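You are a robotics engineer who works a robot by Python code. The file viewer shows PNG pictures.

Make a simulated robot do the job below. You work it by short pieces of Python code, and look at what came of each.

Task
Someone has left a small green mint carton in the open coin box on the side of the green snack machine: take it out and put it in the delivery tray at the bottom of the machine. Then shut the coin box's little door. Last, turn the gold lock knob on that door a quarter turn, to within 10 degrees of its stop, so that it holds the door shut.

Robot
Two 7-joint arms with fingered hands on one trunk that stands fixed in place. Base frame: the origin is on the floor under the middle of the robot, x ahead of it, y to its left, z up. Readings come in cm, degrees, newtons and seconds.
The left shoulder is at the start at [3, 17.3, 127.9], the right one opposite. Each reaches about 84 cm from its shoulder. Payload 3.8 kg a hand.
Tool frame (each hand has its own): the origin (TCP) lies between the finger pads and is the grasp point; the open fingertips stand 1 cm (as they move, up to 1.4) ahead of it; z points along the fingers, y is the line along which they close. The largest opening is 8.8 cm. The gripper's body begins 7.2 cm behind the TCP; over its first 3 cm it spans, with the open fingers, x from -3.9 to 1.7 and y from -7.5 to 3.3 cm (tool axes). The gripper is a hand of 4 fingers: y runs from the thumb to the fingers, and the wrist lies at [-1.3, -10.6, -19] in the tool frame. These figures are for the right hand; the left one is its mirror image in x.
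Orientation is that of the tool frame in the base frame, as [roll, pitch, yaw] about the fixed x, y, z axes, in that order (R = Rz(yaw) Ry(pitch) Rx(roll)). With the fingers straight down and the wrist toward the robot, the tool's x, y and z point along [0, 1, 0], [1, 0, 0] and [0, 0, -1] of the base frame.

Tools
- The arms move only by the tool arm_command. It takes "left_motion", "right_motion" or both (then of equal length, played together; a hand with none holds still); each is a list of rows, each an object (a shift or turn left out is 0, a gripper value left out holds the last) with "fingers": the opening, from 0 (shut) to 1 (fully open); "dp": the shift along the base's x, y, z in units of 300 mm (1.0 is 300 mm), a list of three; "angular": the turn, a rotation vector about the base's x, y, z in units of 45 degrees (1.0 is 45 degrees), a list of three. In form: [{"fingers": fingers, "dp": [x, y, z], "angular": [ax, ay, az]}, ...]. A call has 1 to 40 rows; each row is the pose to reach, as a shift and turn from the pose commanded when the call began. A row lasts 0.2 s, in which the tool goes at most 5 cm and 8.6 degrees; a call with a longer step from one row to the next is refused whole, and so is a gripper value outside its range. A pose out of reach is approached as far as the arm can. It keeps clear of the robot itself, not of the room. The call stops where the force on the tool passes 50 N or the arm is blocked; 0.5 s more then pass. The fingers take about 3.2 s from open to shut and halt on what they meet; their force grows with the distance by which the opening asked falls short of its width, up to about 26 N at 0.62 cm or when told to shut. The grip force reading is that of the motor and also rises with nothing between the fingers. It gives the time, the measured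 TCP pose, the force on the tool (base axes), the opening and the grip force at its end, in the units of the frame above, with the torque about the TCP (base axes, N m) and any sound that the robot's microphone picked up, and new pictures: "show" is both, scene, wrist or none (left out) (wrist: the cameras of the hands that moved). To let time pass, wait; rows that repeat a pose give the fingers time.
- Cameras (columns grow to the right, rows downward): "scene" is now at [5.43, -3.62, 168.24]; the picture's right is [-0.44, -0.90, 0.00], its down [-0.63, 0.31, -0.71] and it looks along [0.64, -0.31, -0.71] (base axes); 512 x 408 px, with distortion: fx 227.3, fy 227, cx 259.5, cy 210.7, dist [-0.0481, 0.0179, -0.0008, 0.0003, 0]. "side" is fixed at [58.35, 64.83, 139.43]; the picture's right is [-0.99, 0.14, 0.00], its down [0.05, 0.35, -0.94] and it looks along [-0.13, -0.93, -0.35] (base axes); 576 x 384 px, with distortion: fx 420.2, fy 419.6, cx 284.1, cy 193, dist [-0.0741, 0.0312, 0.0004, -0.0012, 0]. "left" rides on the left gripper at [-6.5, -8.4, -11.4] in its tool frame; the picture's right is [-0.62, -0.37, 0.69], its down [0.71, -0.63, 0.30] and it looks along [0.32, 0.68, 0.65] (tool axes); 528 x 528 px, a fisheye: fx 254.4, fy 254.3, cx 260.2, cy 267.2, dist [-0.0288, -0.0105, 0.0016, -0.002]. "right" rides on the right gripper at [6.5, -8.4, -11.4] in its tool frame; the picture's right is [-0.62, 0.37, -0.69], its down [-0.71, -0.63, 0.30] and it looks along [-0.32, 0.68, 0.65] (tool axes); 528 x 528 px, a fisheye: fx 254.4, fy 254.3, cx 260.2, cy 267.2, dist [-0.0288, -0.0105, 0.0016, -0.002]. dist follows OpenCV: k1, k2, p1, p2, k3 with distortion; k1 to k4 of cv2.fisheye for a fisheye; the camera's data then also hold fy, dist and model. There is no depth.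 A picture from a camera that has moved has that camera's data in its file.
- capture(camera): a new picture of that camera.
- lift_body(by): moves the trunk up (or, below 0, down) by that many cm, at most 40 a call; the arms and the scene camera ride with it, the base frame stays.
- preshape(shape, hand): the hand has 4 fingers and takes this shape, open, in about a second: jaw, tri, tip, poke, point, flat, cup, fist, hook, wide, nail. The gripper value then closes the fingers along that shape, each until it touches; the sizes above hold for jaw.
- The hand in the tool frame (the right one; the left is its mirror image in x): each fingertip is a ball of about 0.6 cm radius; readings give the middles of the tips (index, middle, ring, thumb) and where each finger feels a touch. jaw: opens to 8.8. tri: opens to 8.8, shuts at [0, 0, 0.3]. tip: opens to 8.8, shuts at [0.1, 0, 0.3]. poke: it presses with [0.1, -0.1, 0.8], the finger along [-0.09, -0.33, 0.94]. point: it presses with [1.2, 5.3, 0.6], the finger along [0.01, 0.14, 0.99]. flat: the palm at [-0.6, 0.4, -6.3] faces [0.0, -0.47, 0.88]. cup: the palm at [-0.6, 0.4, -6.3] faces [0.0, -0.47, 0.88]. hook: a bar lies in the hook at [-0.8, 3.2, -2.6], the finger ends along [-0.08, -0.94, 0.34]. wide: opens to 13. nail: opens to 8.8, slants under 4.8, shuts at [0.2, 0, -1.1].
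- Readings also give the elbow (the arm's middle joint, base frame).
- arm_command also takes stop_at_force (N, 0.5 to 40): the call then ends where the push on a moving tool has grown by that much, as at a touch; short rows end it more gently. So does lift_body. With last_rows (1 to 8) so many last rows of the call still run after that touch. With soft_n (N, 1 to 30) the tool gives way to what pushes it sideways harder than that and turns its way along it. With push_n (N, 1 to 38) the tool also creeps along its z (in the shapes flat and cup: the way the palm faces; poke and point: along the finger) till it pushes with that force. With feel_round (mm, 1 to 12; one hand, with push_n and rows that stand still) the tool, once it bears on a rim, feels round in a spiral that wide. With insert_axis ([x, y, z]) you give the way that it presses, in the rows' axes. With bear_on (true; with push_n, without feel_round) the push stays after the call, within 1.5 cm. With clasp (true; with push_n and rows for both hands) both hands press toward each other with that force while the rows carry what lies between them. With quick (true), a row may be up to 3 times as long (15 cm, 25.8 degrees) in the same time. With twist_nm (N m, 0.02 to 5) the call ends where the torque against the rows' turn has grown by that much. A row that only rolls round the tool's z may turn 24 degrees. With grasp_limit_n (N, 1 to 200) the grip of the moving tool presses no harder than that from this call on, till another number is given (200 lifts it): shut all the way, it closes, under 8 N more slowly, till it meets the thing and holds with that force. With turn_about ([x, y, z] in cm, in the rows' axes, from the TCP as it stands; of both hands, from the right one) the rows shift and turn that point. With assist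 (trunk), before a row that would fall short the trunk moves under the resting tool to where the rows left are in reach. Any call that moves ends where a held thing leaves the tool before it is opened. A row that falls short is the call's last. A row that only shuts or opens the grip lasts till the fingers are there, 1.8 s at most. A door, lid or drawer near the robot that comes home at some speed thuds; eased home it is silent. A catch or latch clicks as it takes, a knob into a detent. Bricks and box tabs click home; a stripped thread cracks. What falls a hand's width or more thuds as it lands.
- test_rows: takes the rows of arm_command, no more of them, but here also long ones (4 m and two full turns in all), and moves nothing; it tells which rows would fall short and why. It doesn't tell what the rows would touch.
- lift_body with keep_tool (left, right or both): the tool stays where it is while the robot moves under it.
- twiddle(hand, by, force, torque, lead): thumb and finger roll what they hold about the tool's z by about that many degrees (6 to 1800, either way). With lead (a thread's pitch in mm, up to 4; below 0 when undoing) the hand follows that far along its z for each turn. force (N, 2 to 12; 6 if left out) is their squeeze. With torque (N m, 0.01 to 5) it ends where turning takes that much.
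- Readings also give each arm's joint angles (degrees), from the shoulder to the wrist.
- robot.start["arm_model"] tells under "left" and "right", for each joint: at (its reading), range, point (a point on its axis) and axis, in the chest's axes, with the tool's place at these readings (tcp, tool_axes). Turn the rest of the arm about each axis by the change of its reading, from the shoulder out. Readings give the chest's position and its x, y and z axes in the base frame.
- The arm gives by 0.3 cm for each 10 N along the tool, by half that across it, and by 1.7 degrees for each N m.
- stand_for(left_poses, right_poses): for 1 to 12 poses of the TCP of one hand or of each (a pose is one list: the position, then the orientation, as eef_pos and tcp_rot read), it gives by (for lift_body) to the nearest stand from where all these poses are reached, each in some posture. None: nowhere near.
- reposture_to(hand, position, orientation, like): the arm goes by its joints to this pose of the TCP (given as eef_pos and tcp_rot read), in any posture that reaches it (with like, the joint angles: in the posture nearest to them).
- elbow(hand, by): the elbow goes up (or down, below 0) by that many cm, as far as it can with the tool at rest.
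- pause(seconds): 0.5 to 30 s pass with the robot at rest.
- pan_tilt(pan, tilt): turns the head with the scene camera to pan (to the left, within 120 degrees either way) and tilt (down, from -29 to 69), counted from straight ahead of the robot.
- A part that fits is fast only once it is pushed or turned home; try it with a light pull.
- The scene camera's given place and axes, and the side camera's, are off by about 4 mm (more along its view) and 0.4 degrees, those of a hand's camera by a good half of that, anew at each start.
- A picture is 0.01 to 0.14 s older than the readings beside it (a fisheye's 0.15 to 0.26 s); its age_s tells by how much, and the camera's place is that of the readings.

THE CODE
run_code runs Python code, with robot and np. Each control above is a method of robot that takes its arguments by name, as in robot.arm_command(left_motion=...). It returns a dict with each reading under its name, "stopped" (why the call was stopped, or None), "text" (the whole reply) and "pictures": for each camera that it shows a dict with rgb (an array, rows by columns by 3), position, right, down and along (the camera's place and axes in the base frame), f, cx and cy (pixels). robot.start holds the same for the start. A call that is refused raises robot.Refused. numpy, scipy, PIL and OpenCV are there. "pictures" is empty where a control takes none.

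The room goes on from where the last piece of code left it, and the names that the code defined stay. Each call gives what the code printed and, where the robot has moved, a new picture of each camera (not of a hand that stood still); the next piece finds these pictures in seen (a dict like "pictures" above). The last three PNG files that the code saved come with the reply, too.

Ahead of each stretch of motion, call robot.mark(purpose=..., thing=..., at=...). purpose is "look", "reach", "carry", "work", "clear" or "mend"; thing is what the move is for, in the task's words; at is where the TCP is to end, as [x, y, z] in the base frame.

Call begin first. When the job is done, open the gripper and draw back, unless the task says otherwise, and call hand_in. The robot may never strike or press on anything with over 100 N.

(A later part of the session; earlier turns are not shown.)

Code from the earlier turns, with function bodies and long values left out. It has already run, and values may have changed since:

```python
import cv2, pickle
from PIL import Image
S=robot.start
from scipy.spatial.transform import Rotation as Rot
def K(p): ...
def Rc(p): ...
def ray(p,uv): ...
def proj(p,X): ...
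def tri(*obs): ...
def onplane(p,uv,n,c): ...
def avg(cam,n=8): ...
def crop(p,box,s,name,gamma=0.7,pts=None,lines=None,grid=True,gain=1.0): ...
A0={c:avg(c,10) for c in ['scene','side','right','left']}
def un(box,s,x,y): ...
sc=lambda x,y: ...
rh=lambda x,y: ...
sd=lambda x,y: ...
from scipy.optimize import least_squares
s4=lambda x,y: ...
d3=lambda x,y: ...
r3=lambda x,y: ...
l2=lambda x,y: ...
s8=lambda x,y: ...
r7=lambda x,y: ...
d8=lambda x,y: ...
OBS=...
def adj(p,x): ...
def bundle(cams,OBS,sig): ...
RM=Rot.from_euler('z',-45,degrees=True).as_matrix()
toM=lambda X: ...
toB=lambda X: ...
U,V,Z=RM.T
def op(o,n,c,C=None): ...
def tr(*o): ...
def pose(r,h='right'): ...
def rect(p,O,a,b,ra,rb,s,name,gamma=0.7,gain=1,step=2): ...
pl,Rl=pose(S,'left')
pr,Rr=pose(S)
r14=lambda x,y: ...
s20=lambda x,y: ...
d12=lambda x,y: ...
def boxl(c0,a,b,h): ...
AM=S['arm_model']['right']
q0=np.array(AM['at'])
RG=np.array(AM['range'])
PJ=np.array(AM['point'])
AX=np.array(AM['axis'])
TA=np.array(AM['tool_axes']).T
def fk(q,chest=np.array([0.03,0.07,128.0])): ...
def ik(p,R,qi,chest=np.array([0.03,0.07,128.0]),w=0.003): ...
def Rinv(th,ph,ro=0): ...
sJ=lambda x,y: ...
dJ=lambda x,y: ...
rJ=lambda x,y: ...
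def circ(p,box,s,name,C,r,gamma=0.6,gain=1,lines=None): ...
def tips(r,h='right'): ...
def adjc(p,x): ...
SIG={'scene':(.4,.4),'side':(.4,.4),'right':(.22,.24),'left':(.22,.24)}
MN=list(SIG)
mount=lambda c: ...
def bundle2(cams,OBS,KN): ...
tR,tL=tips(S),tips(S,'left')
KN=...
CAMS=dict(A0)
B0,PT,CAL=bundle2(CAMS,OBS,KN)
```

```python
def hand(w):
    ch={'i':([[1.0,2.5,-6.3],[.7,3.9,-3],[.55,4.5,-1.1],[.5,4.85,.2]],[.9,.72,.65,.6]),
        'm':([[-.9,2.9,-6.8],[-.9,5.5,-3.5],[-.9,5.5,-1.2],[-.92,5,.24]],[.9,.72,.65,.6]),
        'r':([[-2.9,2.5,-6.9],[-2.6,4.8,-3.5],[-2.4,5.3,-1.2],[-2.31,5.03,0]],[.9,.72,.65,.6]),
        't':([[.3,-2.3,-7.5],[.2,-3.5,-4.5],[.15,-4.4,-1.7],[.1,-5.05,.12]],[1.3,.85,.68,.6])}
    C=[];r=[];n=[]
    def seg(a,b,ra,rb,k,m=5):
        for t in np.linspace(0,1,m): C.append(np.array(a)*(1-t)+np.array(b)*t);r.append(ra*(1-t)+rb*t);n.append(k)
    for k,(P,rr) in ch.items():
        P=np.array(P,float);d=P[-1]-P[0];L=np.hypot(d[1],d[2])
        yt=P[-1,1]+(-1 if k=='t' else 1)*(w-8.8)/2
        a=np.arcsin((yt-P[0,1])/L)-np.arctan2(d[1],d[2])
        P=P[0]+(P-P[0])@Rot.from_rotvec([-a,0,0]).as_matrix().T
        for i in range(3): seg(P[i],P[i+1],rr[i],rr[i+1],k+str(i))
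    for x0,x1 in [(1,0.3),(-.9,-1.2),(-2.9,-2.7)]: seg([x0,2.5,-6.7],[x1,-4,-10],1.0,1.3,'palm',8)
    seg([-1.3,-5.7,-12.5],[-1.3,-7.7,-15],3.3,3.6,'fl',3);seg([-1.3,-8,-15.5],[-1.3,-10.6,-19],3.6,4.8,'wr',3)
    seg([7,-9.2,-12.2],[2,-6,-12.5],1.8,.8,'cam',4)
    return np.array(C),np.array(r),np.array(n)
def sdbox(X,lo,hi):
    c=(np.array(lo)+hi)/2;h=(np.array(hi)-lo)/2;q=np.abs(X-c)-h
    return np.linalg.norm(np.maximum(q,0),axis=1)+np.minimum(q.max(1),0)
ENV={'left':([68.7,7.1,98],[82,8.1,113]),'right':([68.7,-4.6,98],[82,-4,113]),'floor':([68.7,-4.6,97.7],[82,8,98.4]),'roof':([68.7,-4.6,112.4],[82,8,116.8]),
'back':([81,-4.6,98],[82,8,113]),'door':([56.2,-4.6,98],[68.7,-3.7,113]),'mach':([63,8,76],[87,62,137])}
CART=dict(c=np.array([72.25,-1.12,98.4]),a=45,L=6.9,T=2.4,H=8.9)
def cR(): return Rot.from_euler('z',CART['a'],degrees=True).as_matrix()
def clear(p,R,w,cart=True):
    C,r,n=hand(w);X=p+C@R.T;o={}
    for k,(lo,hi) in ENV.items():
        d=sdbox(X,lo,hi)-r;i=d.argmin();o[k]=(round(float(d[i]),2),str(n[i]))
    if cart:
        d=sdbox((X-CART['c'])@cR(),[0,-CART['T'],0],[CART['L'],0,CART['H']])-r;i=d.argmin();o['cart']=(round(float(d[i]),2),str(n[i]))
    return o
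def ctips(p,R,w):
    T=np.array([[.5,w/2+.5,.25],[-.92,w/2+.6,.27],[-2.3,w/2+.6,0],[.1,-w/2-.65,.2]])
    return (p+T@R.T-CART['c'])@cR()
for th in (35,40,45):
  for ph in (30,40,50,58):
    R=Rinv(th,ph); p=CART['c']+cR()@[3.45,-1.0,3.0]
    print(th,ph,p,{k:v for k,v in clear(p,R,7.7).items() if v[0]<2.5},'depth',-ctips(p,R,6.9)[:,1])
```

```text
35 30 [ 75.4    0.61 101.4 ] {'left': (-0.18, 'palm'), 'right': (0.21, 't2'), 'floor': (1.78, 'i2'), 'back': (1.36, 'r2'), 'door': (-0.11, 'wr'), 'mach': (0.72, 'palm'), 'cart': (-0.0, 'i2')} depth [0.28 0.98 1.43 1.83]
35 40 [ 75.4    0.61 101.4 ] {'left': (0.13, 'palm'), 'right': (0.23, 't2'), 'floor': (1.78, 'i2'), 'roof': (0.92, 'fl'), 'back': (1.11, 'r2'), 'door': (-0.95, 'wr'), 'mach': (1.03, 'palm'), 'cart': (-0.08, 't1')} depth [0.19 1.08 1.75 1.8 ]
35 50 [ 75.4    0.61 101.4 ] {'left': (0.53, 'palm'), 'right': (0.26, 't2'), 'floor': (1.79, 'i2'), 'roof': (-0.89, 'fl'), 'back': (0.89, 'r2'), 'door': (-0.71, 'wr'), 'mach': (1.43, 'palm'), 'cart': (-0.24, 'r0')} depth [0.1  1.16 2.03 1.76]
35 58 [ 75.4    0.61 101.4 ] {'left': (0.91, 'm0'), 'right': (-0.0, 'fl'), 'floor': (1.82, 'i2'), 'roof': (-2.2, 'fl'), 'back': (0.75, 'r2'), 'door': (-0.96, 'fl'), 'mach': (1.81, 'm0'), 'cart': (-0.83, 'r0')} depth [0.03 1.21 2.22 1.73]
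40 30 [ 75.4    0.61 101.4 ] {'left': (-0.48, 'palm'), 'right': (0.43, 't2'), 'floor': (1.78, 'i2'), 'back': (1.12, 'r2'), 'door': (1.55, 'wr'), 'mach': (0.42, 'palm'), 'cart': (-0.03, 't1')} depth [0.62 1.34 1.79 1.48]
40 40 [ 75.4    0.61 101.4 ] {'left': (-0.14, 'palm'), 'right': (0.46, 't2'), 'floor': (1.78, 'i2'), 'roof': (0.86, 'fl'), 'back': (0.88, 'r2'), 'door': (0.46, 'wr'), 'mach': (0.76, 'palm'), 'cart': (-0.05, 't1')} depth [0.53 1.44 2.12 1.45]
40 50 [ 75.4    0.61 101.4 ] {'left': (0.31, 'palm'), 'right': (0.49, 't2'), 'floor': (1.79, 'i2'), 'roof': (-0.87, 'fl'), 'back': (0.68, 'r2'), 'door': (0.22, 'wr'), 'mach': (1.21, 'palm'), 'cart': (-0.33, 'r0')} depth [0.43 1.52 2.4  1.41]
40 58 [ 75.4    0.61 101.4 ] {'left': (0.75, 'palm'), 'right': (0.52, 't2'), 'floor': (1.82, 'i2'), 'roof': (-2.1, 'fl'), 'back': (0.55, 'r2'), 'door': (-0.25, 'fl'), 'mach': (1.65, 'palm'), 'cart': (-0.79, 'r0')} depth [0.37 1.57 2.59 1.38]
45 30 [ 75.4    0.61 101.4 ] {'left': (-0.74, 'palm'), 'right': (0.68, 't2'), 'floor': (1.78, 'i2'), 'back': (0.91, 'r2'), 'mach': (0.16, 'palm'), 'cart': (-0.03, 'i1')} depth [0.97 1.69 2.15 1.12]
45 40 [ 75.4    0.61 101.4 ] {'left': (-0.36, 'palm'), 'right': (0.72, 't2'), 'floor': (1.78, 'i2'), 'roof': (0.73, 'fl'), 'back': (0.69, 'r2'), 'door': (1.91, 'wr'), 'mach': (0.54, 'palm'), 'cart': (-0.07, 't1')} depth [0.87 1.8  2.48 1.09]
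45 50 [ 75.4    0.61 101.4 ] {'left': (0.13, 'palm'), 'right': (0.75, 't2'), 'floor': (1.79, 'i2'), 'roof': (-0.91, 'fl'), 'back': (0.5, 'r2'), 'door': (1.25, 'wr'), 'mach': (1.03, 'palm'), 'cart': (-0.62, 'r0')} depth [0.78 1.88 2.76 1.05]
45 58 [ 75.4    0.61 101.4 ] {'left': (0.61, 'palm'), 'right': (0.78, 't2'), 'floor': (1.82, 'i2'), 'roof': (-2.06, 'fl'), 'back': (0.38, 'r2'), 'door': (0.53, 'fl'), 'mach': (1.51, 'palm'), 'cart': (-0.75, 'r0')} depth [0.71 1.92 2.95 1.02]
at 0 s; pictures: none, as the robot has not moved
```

```python
from scipy.optimize import minimize
from functools import lru_cache
_hand=hand
@lru_cache(None)
def handc(w): return _hand(w)
hand=lambda w:handc(round(float(w),2))
def dists(p,R,w):
    C,r,n=hand(w);X=p+C@R.T
    o={k:(sdbox(X,lo,hi)-r).min() for k,(lo,hi) in ENV.items()}
    o['cart']=(sdbox((X-CART['c'])@cR(),[0,-CART['T'],0],[CART['L'],0,CART['H']])-r).min()
    return o
def best(ro,w):
    def cons(x):
        R=Rinv(x[0]*10,x[1]*10,ro);p=CART['c']+cR()@x[2:5];d=dists(p,R,w)
        wc=(CART['L']+1.2)/abs((cR().T@R[:,1])[0])-1.2
        dep=-ctips(p,R,wc)[:,1]
        return np.r_[[v-x[5]*(0.5 if k=='cart' else 1) for k,v in d.items()],dep[0]-.35,dep[3]-.6,1.8-dep[3],2.0-dep[1]]
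    s=minimize(lambda x:-x[5],[4,4,3.45,-1,3,0],constraints={'type':'ineq','fun':cons},method='SLSQP',options={'eps':1e-3})
    x=s.x;R=Rinv(x[0]*10,x[1]*10,ro);p=CART['c']+cR()@x[2:5]
    print(ro,w,x,p,{k:v for k,v in clear(p,R,w).items() if v[0]<1.5});print('    tips',ctips(p,R,7).tolist().__repr__()[:0],ctips(p,R,7).T[1:].ravel())
for ro in (0,8,16,24):
    for w in (7.8,8.3,8.8): best(ro,w)
```

```text
0 7.8 [ 3.92  4.4   3.41 -0.92  3.54  0.03] [ 75.31   0.64 101.94] {'left': (0.03, 'palm'), 'right': (0.43, 't2'), 'roof': (0.06, 'fl'), 'back': (0.89, 'r2'), 'door': (0.41, 'wr'), 'mach': (0.93, 'palm'), 'cart': (0.02, 'i2')}
    tips  [-0.35 -1.33 -2.09 -1.41  3.01  4.02  5.2   3.33]
0 8.3 [ 3.85  4.38  3.33 -0.96  3.5   0.15] [ 75.28   0.55 101.9 ] {'left': (0.15, 'palm'), 'right': (0.15, 't2'), 'roof': (0.15, 'fl'), 'back': (0.84, 'r2'), 'door': (0.15, 'wr'), 'mach': (1.05, 'palm'), 'cart': (0.07, 'r0')}
    tips  [-0.35 -1.33 -2.08 -1.5   2.97  3.98  5.16  3.29]
0 8.8 [ 3.98  4.55  3.32 -0.89  2.85  0.11] [ 75.23   0.6  101.25] {'left': (0.11, 'palm'), 'right': (0.11, 't2'), 'roof': (0.11, 'fl'), 'back': (0.69, 'r2'), 'door': (0.11, 'wr'), 'mach': (1.01, 'palm'), 'cart': (0.06, 'r0')}
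    tips  [-0.35 -1.36 -2.15 -1.33  2.32  3.3   4.46  2.64]
8 7.8 [ 4.1   3.63  3.55 -0.96  3.   -0.08] [ 75.43   0.71 101.4 ] {'left': (-0.08, 'palm'), 'right': (0.63, 't2'), 'back': (1.05, 'r2'), 'door': (-0.06, 'wr'), 'mach': (0.82, 'palm'), 'cart': (-0.04, 'r1')}
    tips  [-0.58 -1.44 -2.05 -1.34  3.01  4.15  5.41  2.23]
8 8.3 [ 4.16  3.57  3.64 -1.32  3.    0.05] [ 75.76   0.52 101.4 ] {'left': (0.05, 'palm'), 'right': (0.32, 't2'), 'back': (0.61, 'r2'), 'door': (0.05, 'wr'), 'mach': (0.95, 'palm'), 'cart': (0.02, 'r0')}
    tips  [-0.99 -1.83 -2.43 -1.67  3.01  4.16  5.42  2.23]
8 8.8 [ 4.2   3.56  3.55 -1.35  3.    0.11] [ 75.71   0.44 101.4 ] {'left': (0.11, 'palm'), 'right': (0.11, 't2'), 'back': (0.53, 'r2'), 'door': (0.11, 'wr'), 'mach': (1.01, 'palm'), 'cart': (0.05, 'r0')}
    tips  [-1.05 -1.89 -2.48 -1.66  3.01  4.16  5.42  2.23]
16 7.8 [   35536.33 -1113540.87  -682564.47       -1.09        3.     673056.63] [-482572.94 -482647.85     101.4 ] {}
    tips  [-0.42 -1.72 -3.1  -1.04  4.05  3.57  3.33  1.71]
16 8.3 [  5.62 -12.46  14.38  -1.88   3.    -0.94] [ 83.75   7.72 101.4 ] {'left': (1.36, 't2'), 'floor': (-0.59, 't1'), 'back': (-0.94, 't1'), 'mach': (-0.84, 'r2')}
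    tips  [-2.87 -1.77 -0.86 -1.06  4.57  3.84  2.87  2.07]
16 8.8 [ 4.44  3.97  4.04 -0.79  3.   -0.16] [ 75.67   1.18 101.4 ] {'left': (-0.16, 'palm'), 'right': (1.12, 't2'), 'floor': (0.86, 't2'), 'back': (0.64, 'r2'), 'door': (-0.16, 'wr'), 'mach': (0.74, 'palm'), 'cart': (-0.08, 't2')}
    tips  [-0.62 -1.54 -2.22 -0.92  3.58  4.64  5.83  1.66]
24 7.8 [ 4.39  1.64  3.78 -1.31  3.   -1.11] [ 75.85   0.62 101.4 ] {'left': (-0.55, 'palm'), 'right': (0.91, 't2'), 'floor': (0.39, 't2'), 'back': (1.47, 'm2'), 'mach': (0.35, 'palm'), 'cart': (-0.56, 'r1')}
    tips  [-1.34 -1.77 -1.91 -1.55  4.12  5.4   6.68  1.17]
24 8.3 [    -408.72   205299.1  -2354606.23       -0.93     -254.08  1899606.69] [-1664885.12 -1664959.82     -155.68] {}
    tips  [   0.05   -1.35   -2.71   -1.36 -252.23 -252.15 -252.37 -255.59]
24 8.8 [ 4.62  4.02  4.27 -0.61  3.   -0.76] [ 75.7    1.47 101.4 ] {'left': (-0.11, 'palm'), 'floor': (0.21, 't2'), 'back': (0.87, 'r2'), 'door': (-0.12, 'wr'), 'mach': (0.79, 'palm'), 'cart': (-0.38, 'r1')}
    tips  [-0.55 -1.48 -2.15 -0.62  4.13  5.15  6.27  1.12]
at 0 s; pictures: none, as the robot has not moved
```

```python
from scipy.interpolate import PchipInterpolator
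LAST=S
def cur(r=None):
    p,R=pose(r or LAST); return toM(p),RM.T@R
def plan(wps,f0=None,step=2.8,astep=5.5,start=None,ease=True):
    """wps: list of (pos,R,fingers) in machine axes -> smooth list of poses"""
    p0,R0=start or cur()
    P=[p0]+[np.array(w[0],float) for w in wps];Rs=[R0]+[w[1] for w in wps]
    rv=[Rot.from_matrix(R@R0.T).as_rotvec() for R in Rs]
    F=[f0]+[w[2] for w in wps]
    s=[0]
    for i in range(1,len(P)): s.append(s[-1]+max(np.linalg.norm(P[i]-P[i-1])/step,np.degrees(Rot.from_matrix(Rs[i]@Rs[i-1].T).magnitude())/astep,1e-3))
    n=max(2,int(np.ceil(s[-1]*(1.2 if ease else 1))))
    t=np.arange(1,n+1)/n
    if ease: t=0.35*t+0.65*(t*t*(3-2*t))
    ss=t*s[-1]
    Pi=PchipInterpolator(s,P)(ss);Ri=PchipInterpolator(s,rv)(ss)
    Fi=np.interp(ss,s,F) if f0 is not None else [None]*n
    return [(Pi[i],Rot.from_rotvec(Ri[i]).as_matrix()@R0,Fi[i]) for i in range(n)]
def rows(path,start=None):
    p0,R0=start or cur();out=[]
    for p,R,f in path:
        r={'dp':(toB(p-p0)/30).tolist(),'angular':(toB(np.degrees(Rot.from_matrix(R@R0.T).as_rotvec()))/45).tolist()}
        if f is not None: r['fingers']=float(np.clip(f,0,1))
        out.append(r)
    return out
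def rep(r):
    global LAST; LAST=r; p,R=cur(r)
    print('stopped',r['stopped'],'t',r['time'],'M',p,'F',toM(r['right_wrist_force']),'T',toM(r['right_torque']),'w',r['right_grip_width'],r['right_grasp_force'],'q',r['right_joint angles'])
    for l in r['text'].split('\n'):
        if not l.startswith(('left_','time','right_eef','right_wrist','right_torque','right_gr','right_joint','right_shape','chest axes','head','trunk travel')): print('  ',l)
def go(path,**kw):
    r=robot.arm_command(right_motion=rows(path),**kw); rep(r); return r
def chk(path,w=None,cart=True):
    for p,R,f in path:
        o=clear(p,R,w or f*8.8,cart);k=min(o,key=lambda k:o[k][0]);print(p,k,o[k])
RGp=Rinv(38,40)
path=plan([([51,1.0,112],Rinv(41,58),.96),([57,2.3,103.2],RGp,.93)],f0=1)
chk(path)
print(robot.test_rows(right_motion=rows(path))['text'])
```

```text
[ 47.56  -4.37 123.18] door (10.31, 'r2')
[ 47.69  -3.53 121.97] door (9.43, 'r2')
[ 47.99  -2.53 120.4 ] door (8.39, 'r2')
[ 48.51  -1.46 118.52] door (7.35, 'r2')
[ 49.24  -0.46 116.42] door (6.55, 'r2')
[ 50.11   0.39 114.18] door (6.24, 'r2')
[ 51.04   1.02 111.89] door (6.5, 'r2')
[ 52.21   1.5  109.64] door (6.64, 't2')
[ 53.63   1.88 107.52] door (5.27, 't2')
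[ 55.03   2.13 105.65] door (3.99, 't2')
[ 56.21   2.25 104.17] door (2.99, 't2')
[ 57.    2.3 103.2] door (2.39, 't2')
every row is in reach
right fingertips at the last pose, as now bent (base frame): [[46.8, -38.0, 102.8], [47.0, -38.9, 103.9], [47.0, -39.6, 105.1], [37.0, -39.4, 103.3]]
at 0 s; pictures: scene, side
```

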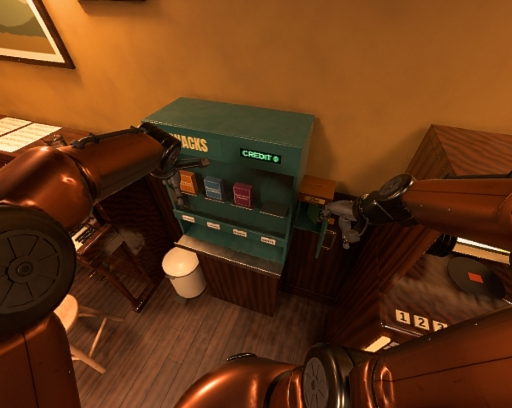

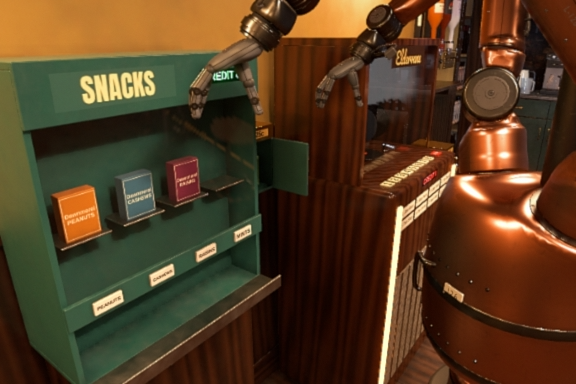

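```python
tgt=np.array([57,1.6,103.0])
path=plan([([51,0.6,112],Rinv(41,58),.96),(tgt,RGp,.93)],f0=1)
robot.mark(purpose='reach',thing='small green mint carton',at=toB(tgt).tolist())
r1=go(path)
A1={c:avg(c,8) for c in ['scene','side','right','left']}
B1={c:adjc(A1[c],CAL[c]) for c in A1}
def envl(): 
    L=boxl([68.7,-4,98.4],[12.3,0,0],[0,11.1,0],[0,0,14])
    R=cR(); return L+boxl(CART['c'],R[:,0]*CART['L'],-R[:,1]*CART['T'],[0,0,CART['H']])
crop(B1['right'],(170,190,420,440),4,'a.png',0.5)
crop(B1['right'],(170,190,420,440),4,'b.png',0.5,lines=envl())
crop(B1['side'],(240,90,400,220),7,'c.png',0.6)
```

```text
stopped None t 3.2 M [ 57.12   1.33 103.08] F [-0.14 -0.42 -0.6 ] T [-0.02 -0.01  0.  ] w 8.08 0.0 q [60.8, 49.9, 37.7, 135.3, 17.5, -78.1, -107.8]
   right_tcp_rot: [179.9, 49.9, 97.1]
   right_fingertips: [[0.47, 4.67, 0.28], [-0.9, 4.82, 0.35], [-2.35, 4.69, 0.02], [-0.04, -4.85, 0.21]]
   right_elbow: [18.02, -44.44, 137.74]
   right joints allow a turn about the tool's z of: [40.0, -50.0]
   chest position: [0.02, 0.05, 127.97]
at 3 s; pictures: scene, right, side, a.png, b.png, c.png
```

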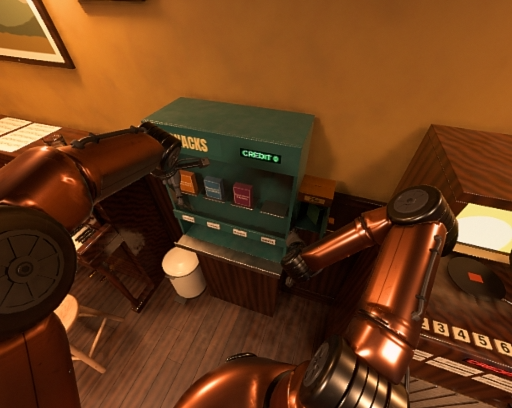

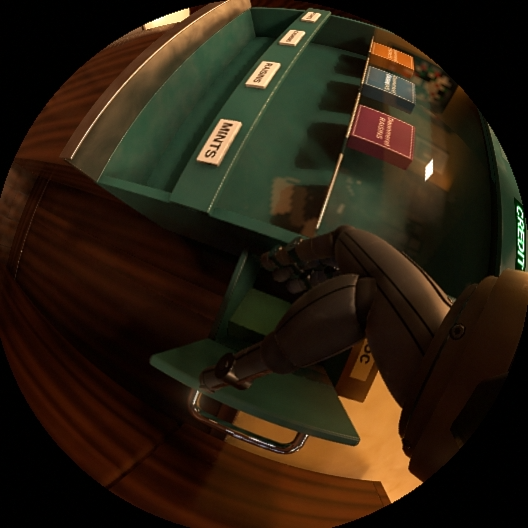

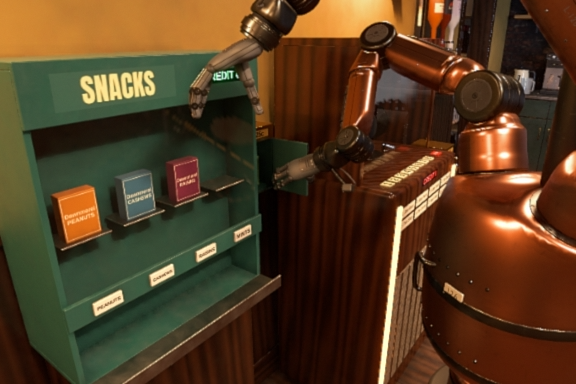

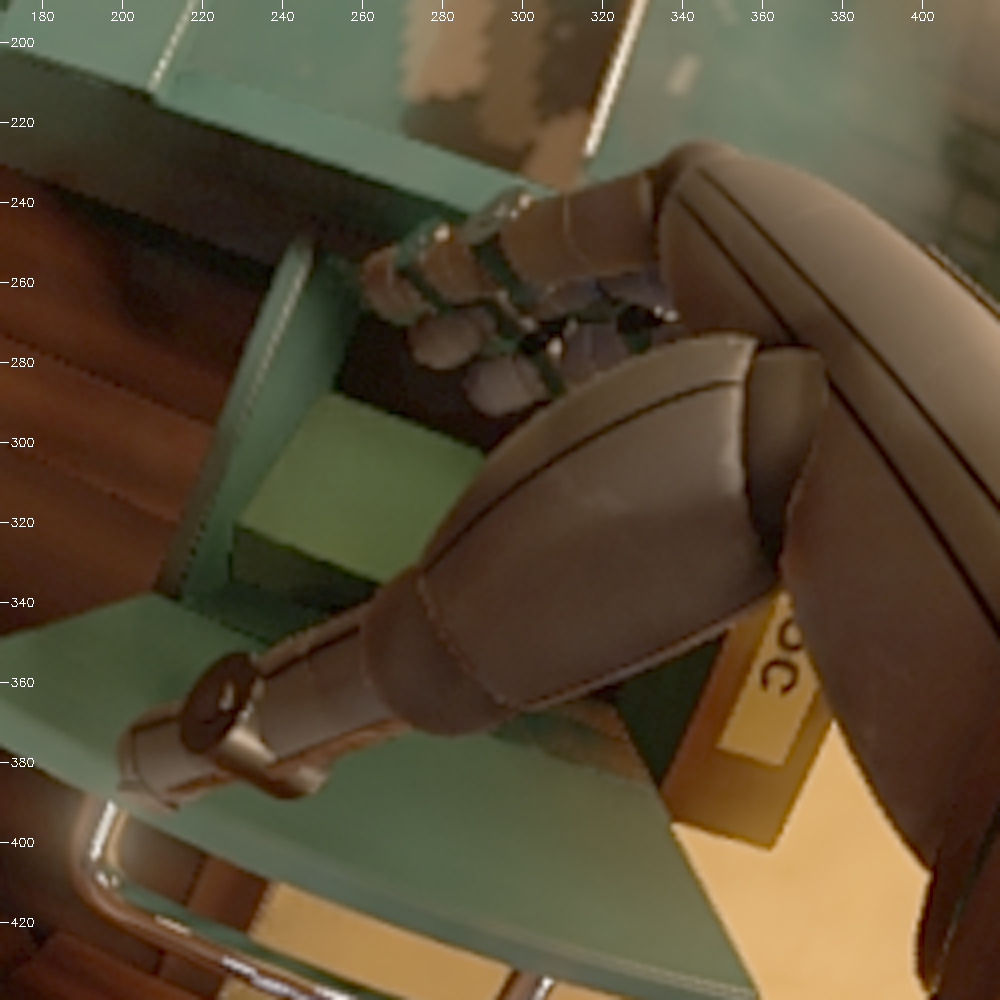

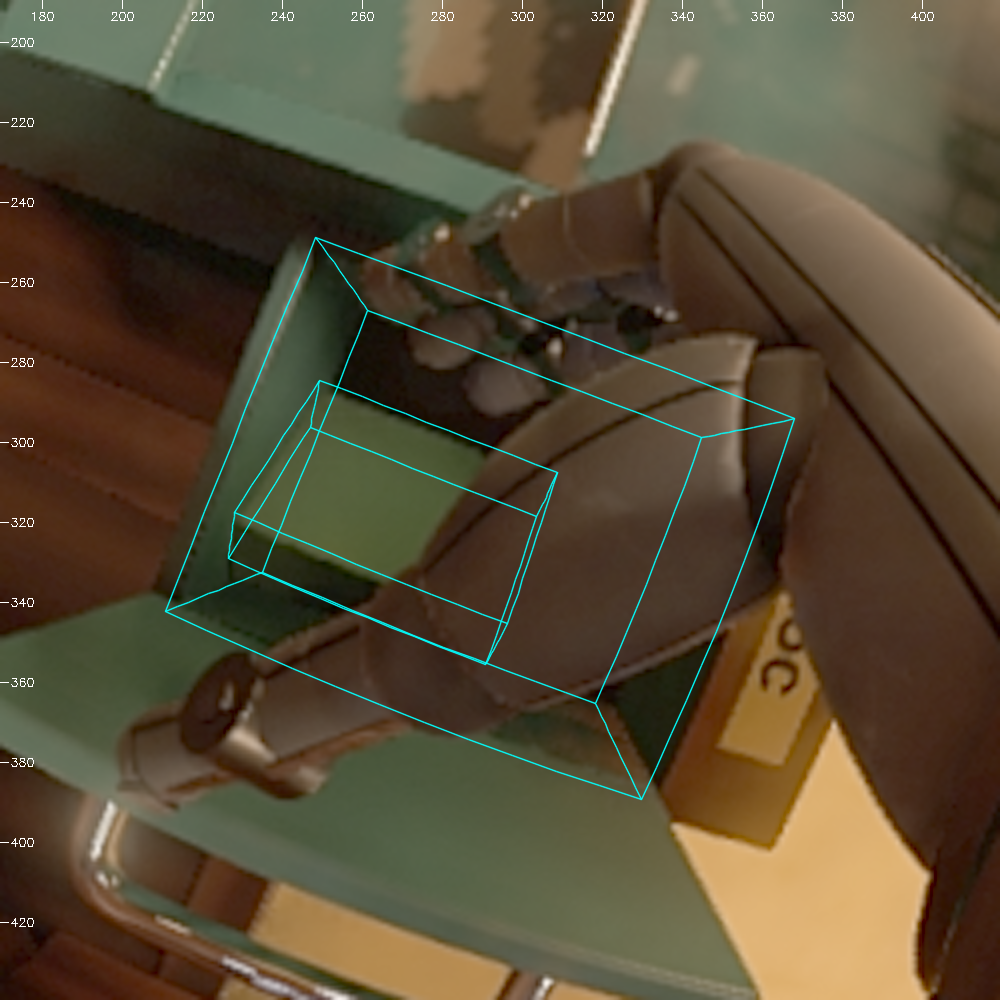

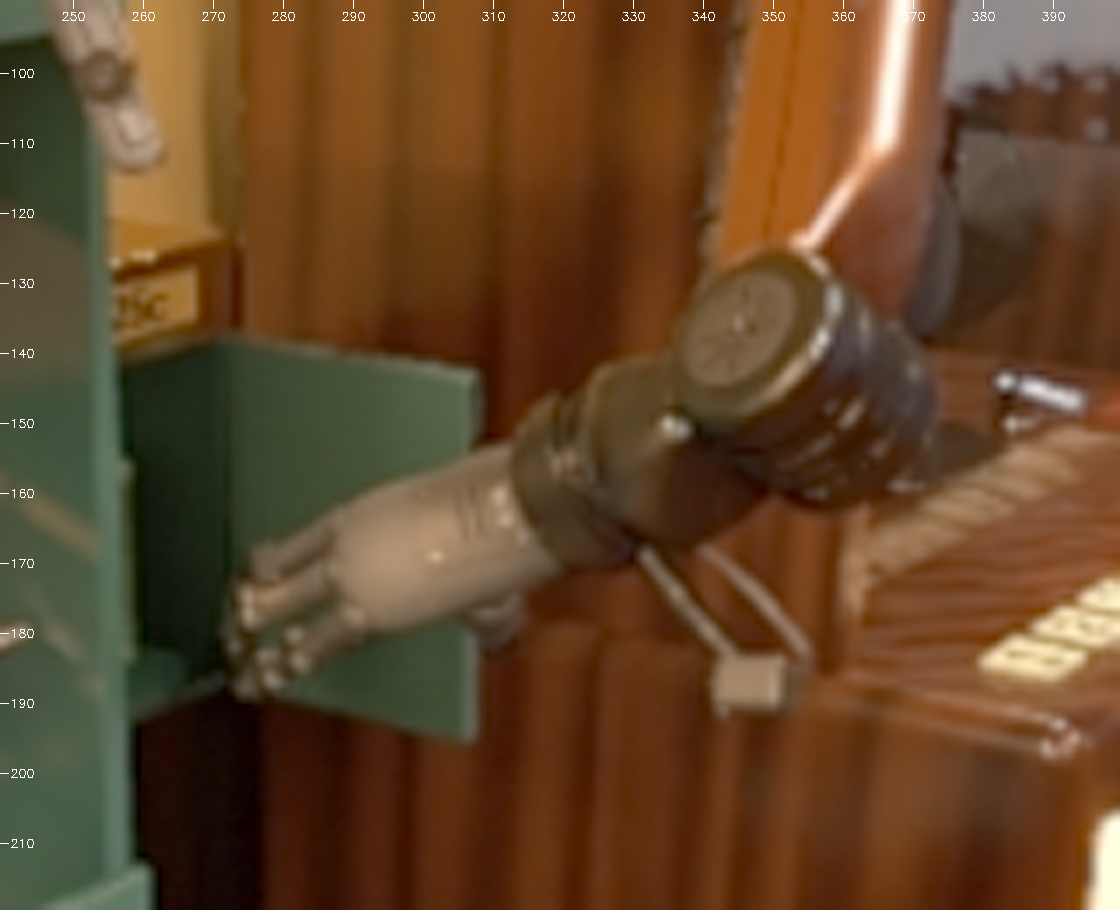

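```python
crop(B1['right'],(190,230,300,360),8,'a.png',0.55,gain=2.5)
crop(B1['right'],(130,290,400,470),4,'b.png',0.55)
crop(B1['right'],(50,0,400,250),3,'c.png',0.55)
```

```text
at 3 s; pictures: a.png, b.png, c.png
```

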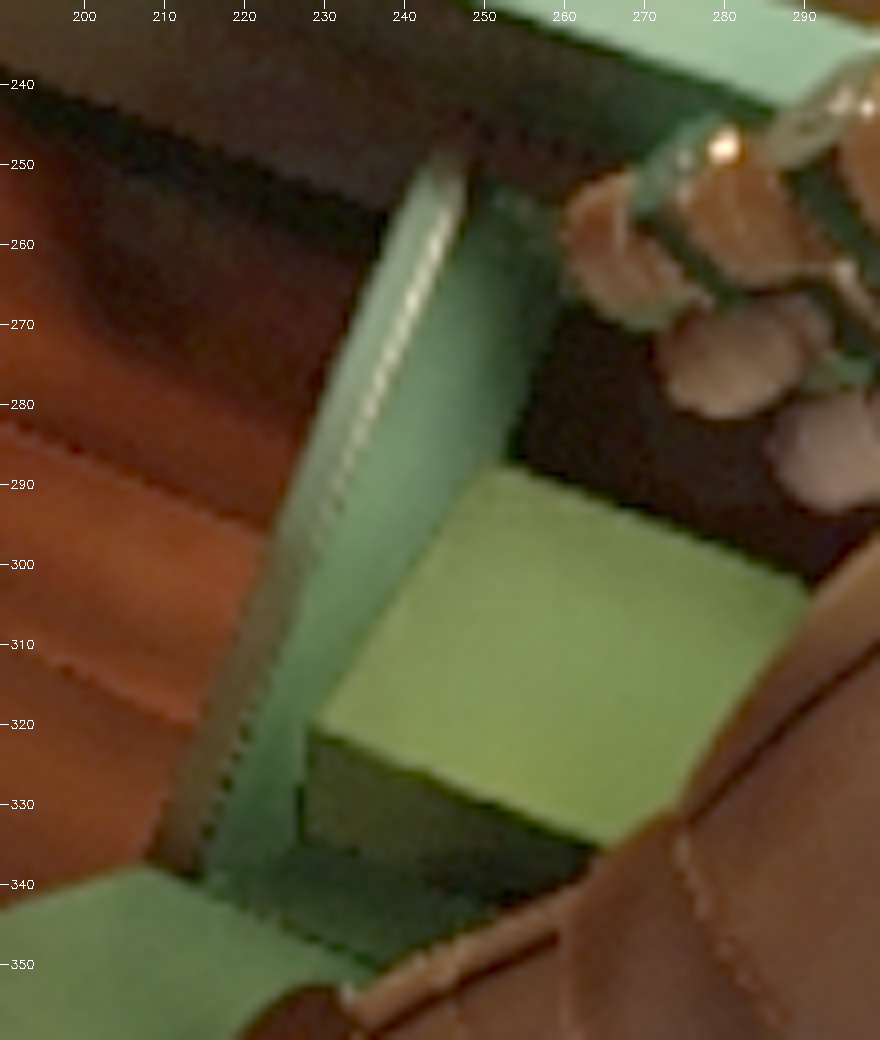

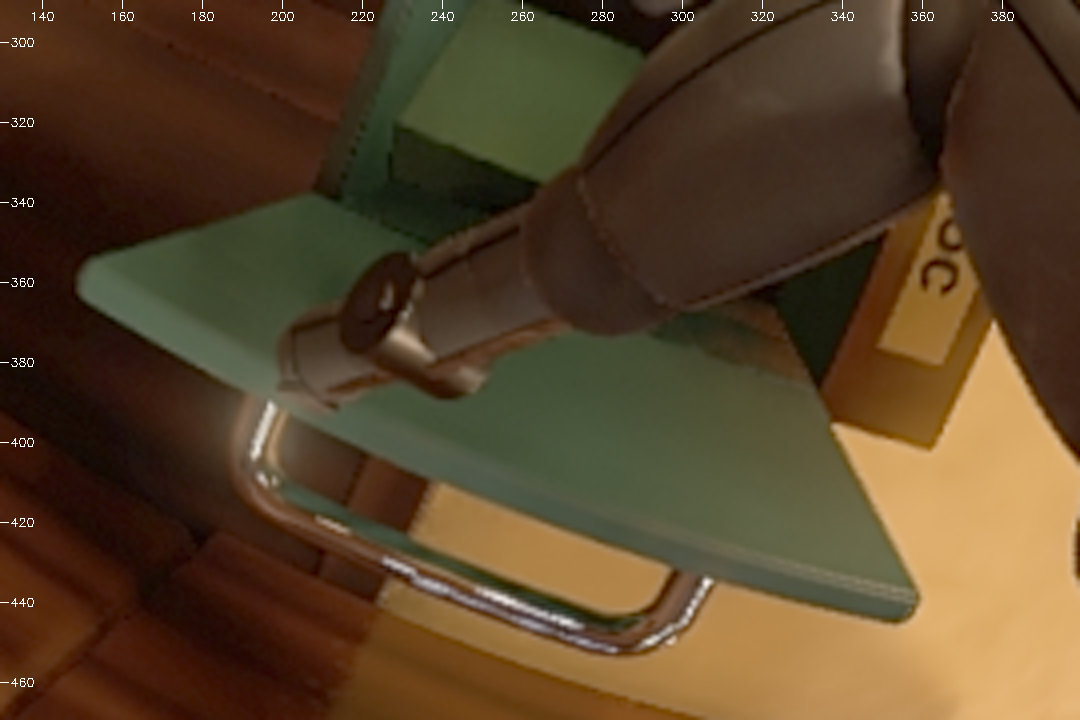

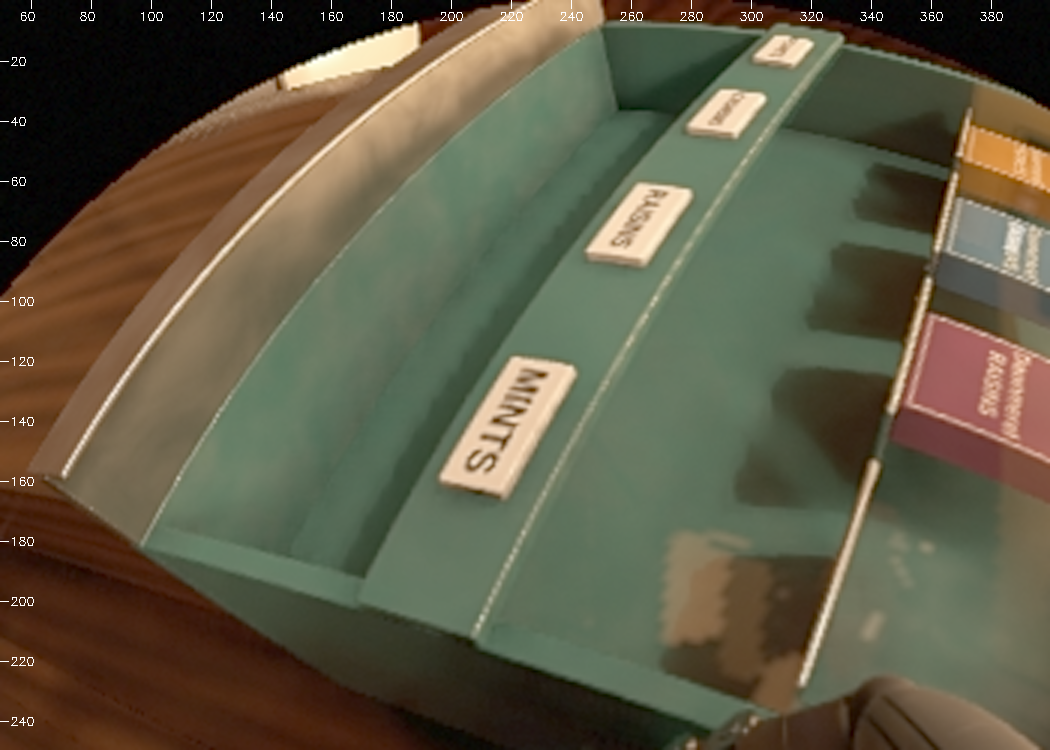

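```python
crop(B1['scene'],(290,190,340,240),20,'a.png',0.6,gain=2.5)
crop(B1['scene'],(265,215,355,305),11,'b.png',0.55,gain=1.5)
p1,R1=pose(r1)
rect(B1['side'],p1+R1@[0,2.5,-6.7],R1[:,0],R1@np.array([0,0.6,0.8]),(-10,10),(-24,10),30,'c.png',0.6,1.3)
```

```text
at 3 s; pictures: a.png, b.png, c.png
```

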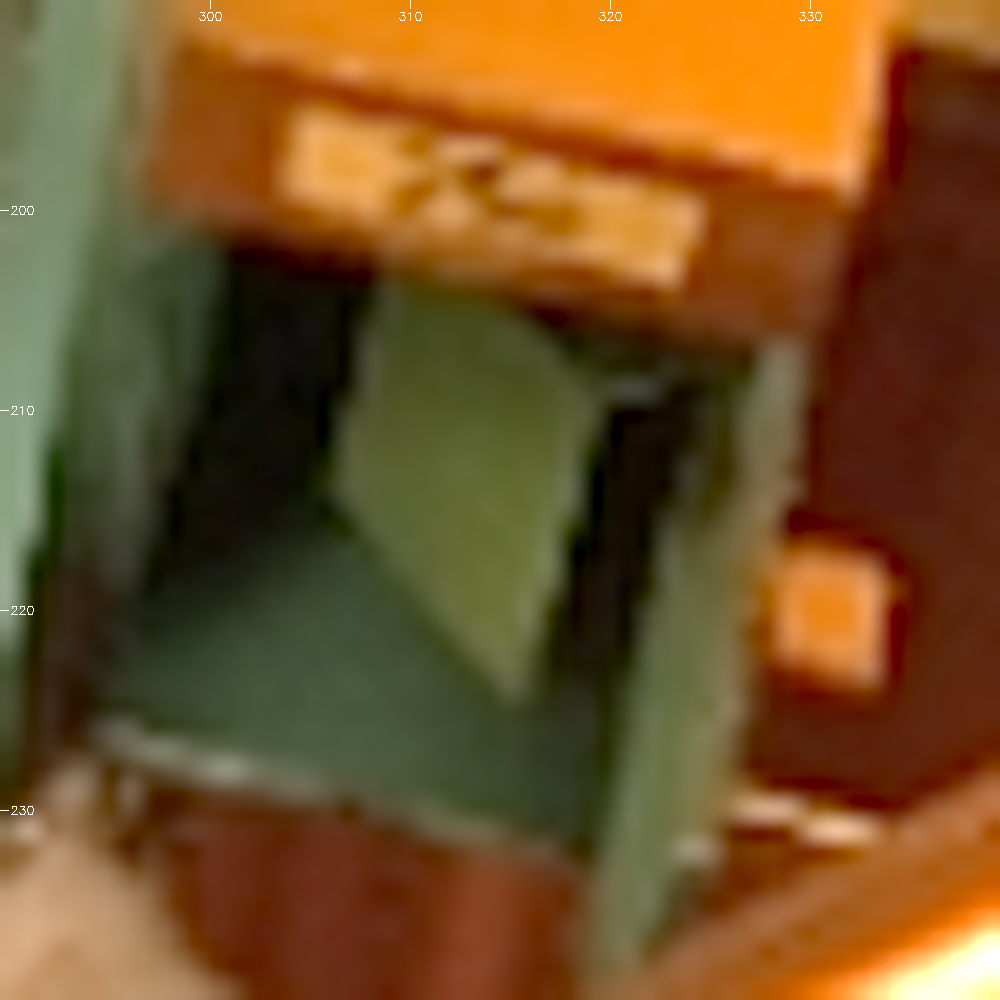

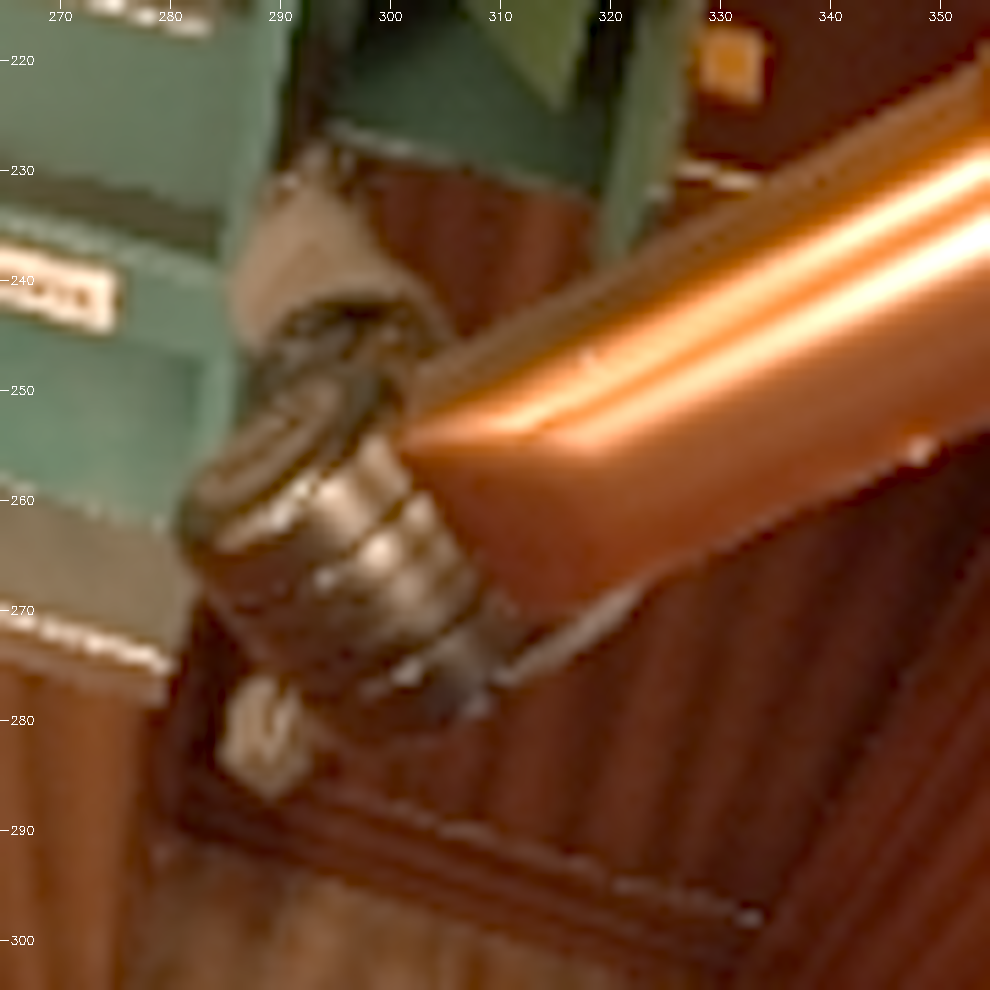

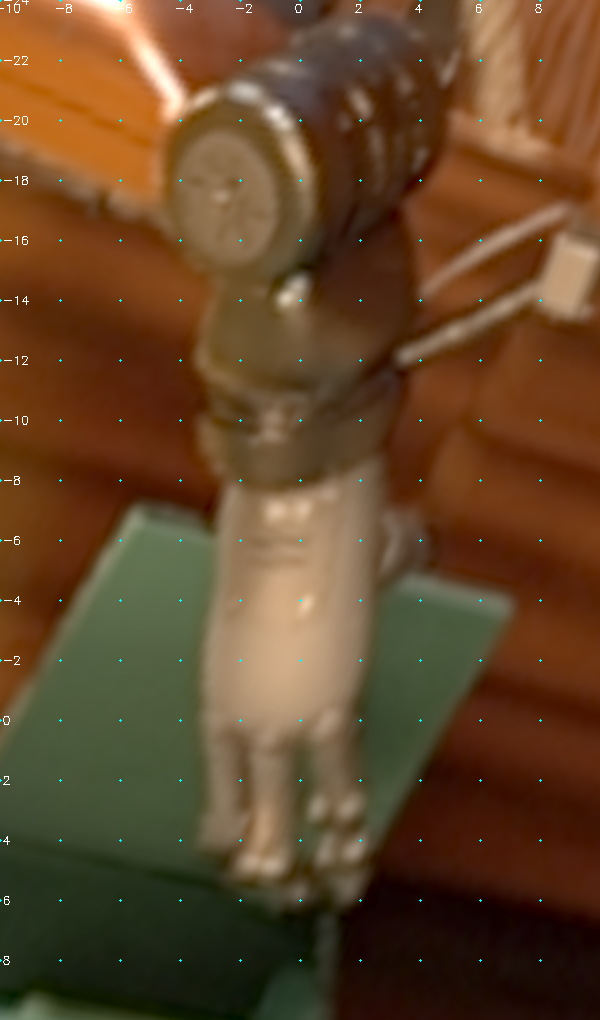

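```python
CAMS['right_1']=A1['right'];CAMS['scene_1']=A1['scene'];CAMS['side_1']=A1['side']
ra=lambda x,y:('right_1',un((190,230),8,x,y)); rb=lambda x,y:('right_1',un((130,290),4,x,y)); rc=lambda x,y:('right_1',un((50,0),3,x,y))
for k,o in {'cNB':ra(308,722),'cFB':ra(490,460),'goldFR':rb(930,449),'doorBF':rb(86,260),'doorTF':rb(921,597),'lab4':rc(508,427),'lab3':rc(638,223),'lab2':rc(727,113),'lab1':rc(783,51),
            'lipR':rc(64,477),'trayBR':rc(139,546),'stripTR':rc(476,640),'sh4R':rc(804,686),'sh4L':rc(875,460)}.items(): OBS[k].append(o)
OBS['boxFL'].append(ra(462,160))
t1=tips(r1)
KN+=[('right_1',t1[0],(267,261),1.5),('right_1',t1[1],(279.3,274.3),1.5),('right_1',t1[2],(293,286),1.5),('right_1',t1[3],(209,378.5),2.5)]
B0,PT,CAL=bundle2(CAMS,OBS,KN)
for k in PT: print(k,toM(PT[k]),tri(*[(B0[c],uv) for c,uv in OBS[k]])[1])
zf=PT['cNB'][2]
print('cam',toM(B0['right_1']['position']))
print('right-bottom carton corner', op(ra(296,838),Z,zf),op(ra(296,838),U,73.5))
print('floor back',op(ra(510,440),Z,zf),op(ra(562,310),Z,zf),op(ra(562,310),U,80))
for u in (68.3,68.8):
    print(u,'floor front top',op(ra(462,190),U,u),op(ra(205,875),U,u),'bottom',op(ra(428,150),U,u),op(ra(146,860),U,u),'door hinge edge',op(ra(370,975),U,u),'roof under',op(rb(825,375),U,u),op(rb(888,235),U,u))
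```

```text
scene [ 0.25 -0.19 -0.19] [-0.33  0.53 -0.08]
side [0.11 0.13 0.19] [ 0.14 -0.17  0.3 ]
right [-0.27  0.14 -0.03] [-0.02  0.17 -0.05]
left [ 0.34  0.1  -0.22] [-0.04 -0.09 -0.09]
rms 0.6615668336227367
topFL [ 63.24  61.67 136.81] [0.11, 0.08, 0.07, 0.07]
topFR [ 63.29   7.86 136.97] [0.1, 0.1]
topBR [ 86.43   7.86 136.85] [0.02, 0.02]
hdrBL [ 63.44  61.96 126.96] [0.03, 0.13, 0.13]
hdrBR [ 63.56   7.86 127.11] [0.17, 0.17]
lipL [56.44 60.85 78.94] [0.41, 0.11, 0.32]
lipR [56.77  8.03 78.31] [0.16, 0.04, 0.16, 0.09, 0.14]
lab1 [62.73 54.11 92.39] [0.09, 0.02, 0.09, 0.07, 0.1]
lab2 [62.83 41.39 92.37] [0.09, 0.04, 0.14, 0.05, 0.02]
lab3 [62.86 28.62 92.29] [0.07, 0.04, 0.1, 0.12, 0.06]
lab4 [62.79 15.81 92.44] [0.14, 0.1, 0.12, 0.05, 0.1]
crTL [ 62.81  26.13 133.47] [0.02, 0.02]
crTR [ 62.65  13.38 133.55] [0.02, 0.02]
crBR [ 62.81  13.41 130.7 ] [0.01, 0.01]
crBL [ 62.88  26.32 130.54] [0.09, 0.05, 0.09]
sh4R [ 66.23  11.02 104.88] [0.05, 0.11, 0.07, 0.1]
sh4L [ 66.11  20.79 104.79] [0.04, 0.08, 0.11, 0.05, 0.14]
stripTL [63.45 62.04 94.86] [0.13, 0.01, 0.14, 0.15]
stripTR [63.29  8.04 94.88] [0.05, 0.05, 0.02]
trayBR [64.15  8.03 75.96] [0.25, 0.15, 0.16, 0.19, 0.06]
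trayBL [64.05 61.56 76.54] [0.06, 0.17, 0.19]
doorBF [56.49 -3.78 98.04] [0.11, 0.07, 0.12, 0.06]
doorTF [ 56.55  -3.85 112.84] [0.01, 0.06, 0.05]
boxFL [68.68  6.93 98.47] [0.04, 0.23, 0.2]
goldFR [ 68.77  -4.49 116.92] [0.06, 0.15, 0.13]
goldFL [ 68.93   7.21 116.83] [0.08, 0.08]
cNT [ 71.87  -1.6  107.74] [0.1, 0.22, 0.18]
cNB [71.97 -1.46 98.76] [0.12, 0.13, 0.16, 0.13]
cFB [76.62  3.34 98.97] [0.01, 0.07, 0.08]
cam [ 41.83   2.63 105.15]
right-bottom carton corner [74.24 -3.64 98.76] [73.5 -3.5 98.9]
floor back [79.05  3.91 98.76] [79.02  6.52 98.76] [80.    6.62 98.59]
68.3 floor front top [68.3   6.43 98.71] [68.3  -3.49 98.96] bottom [68.3   6.79 98.06] [68.3  -3.66 98.11] door hinge edge [ 68.3   -3.82 101.55] roof under [ 68.3   -3.2  112.84] [ 68.3    0.94 112.88]
68.8 floor front top [68.8   6.51 98.59] [68.8  -3.61 98.84] bottom [68.8   6.87 97.93] [68.8  -3.78 97.98] door hinge edge [ 68.8   -3.95 101.48] roof under [ 68.8   -3.31 112.99] [ 68.8    0.91 113.03]
at 3 s; pictures: none, as the robot has not moved
```

```python
rect(B0['side'],pl+Rl[:,0]*2.0,Rl[:,1],Rl[:,2],(-12,8),(-17,2),50,'a.png',0.6,1.4,1)
rect(B0['side'],pr+Rr[:,0]*0.9,Rr[:,1],Rr[:,2],(-12,8),(-17,2),50,'b.png',0.6,1.4,1)
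C,r,n=hand(8.3)
m=np.array([k[0] in 'imrtp' for k in n])
circ(B0['right_1'],(180,200,460,420),4,'c.png',p1+C[m]@R1.T,r[m],gain=1.5)
```

```text
at 3 s; pictures: a.png, b.png, c.png
```

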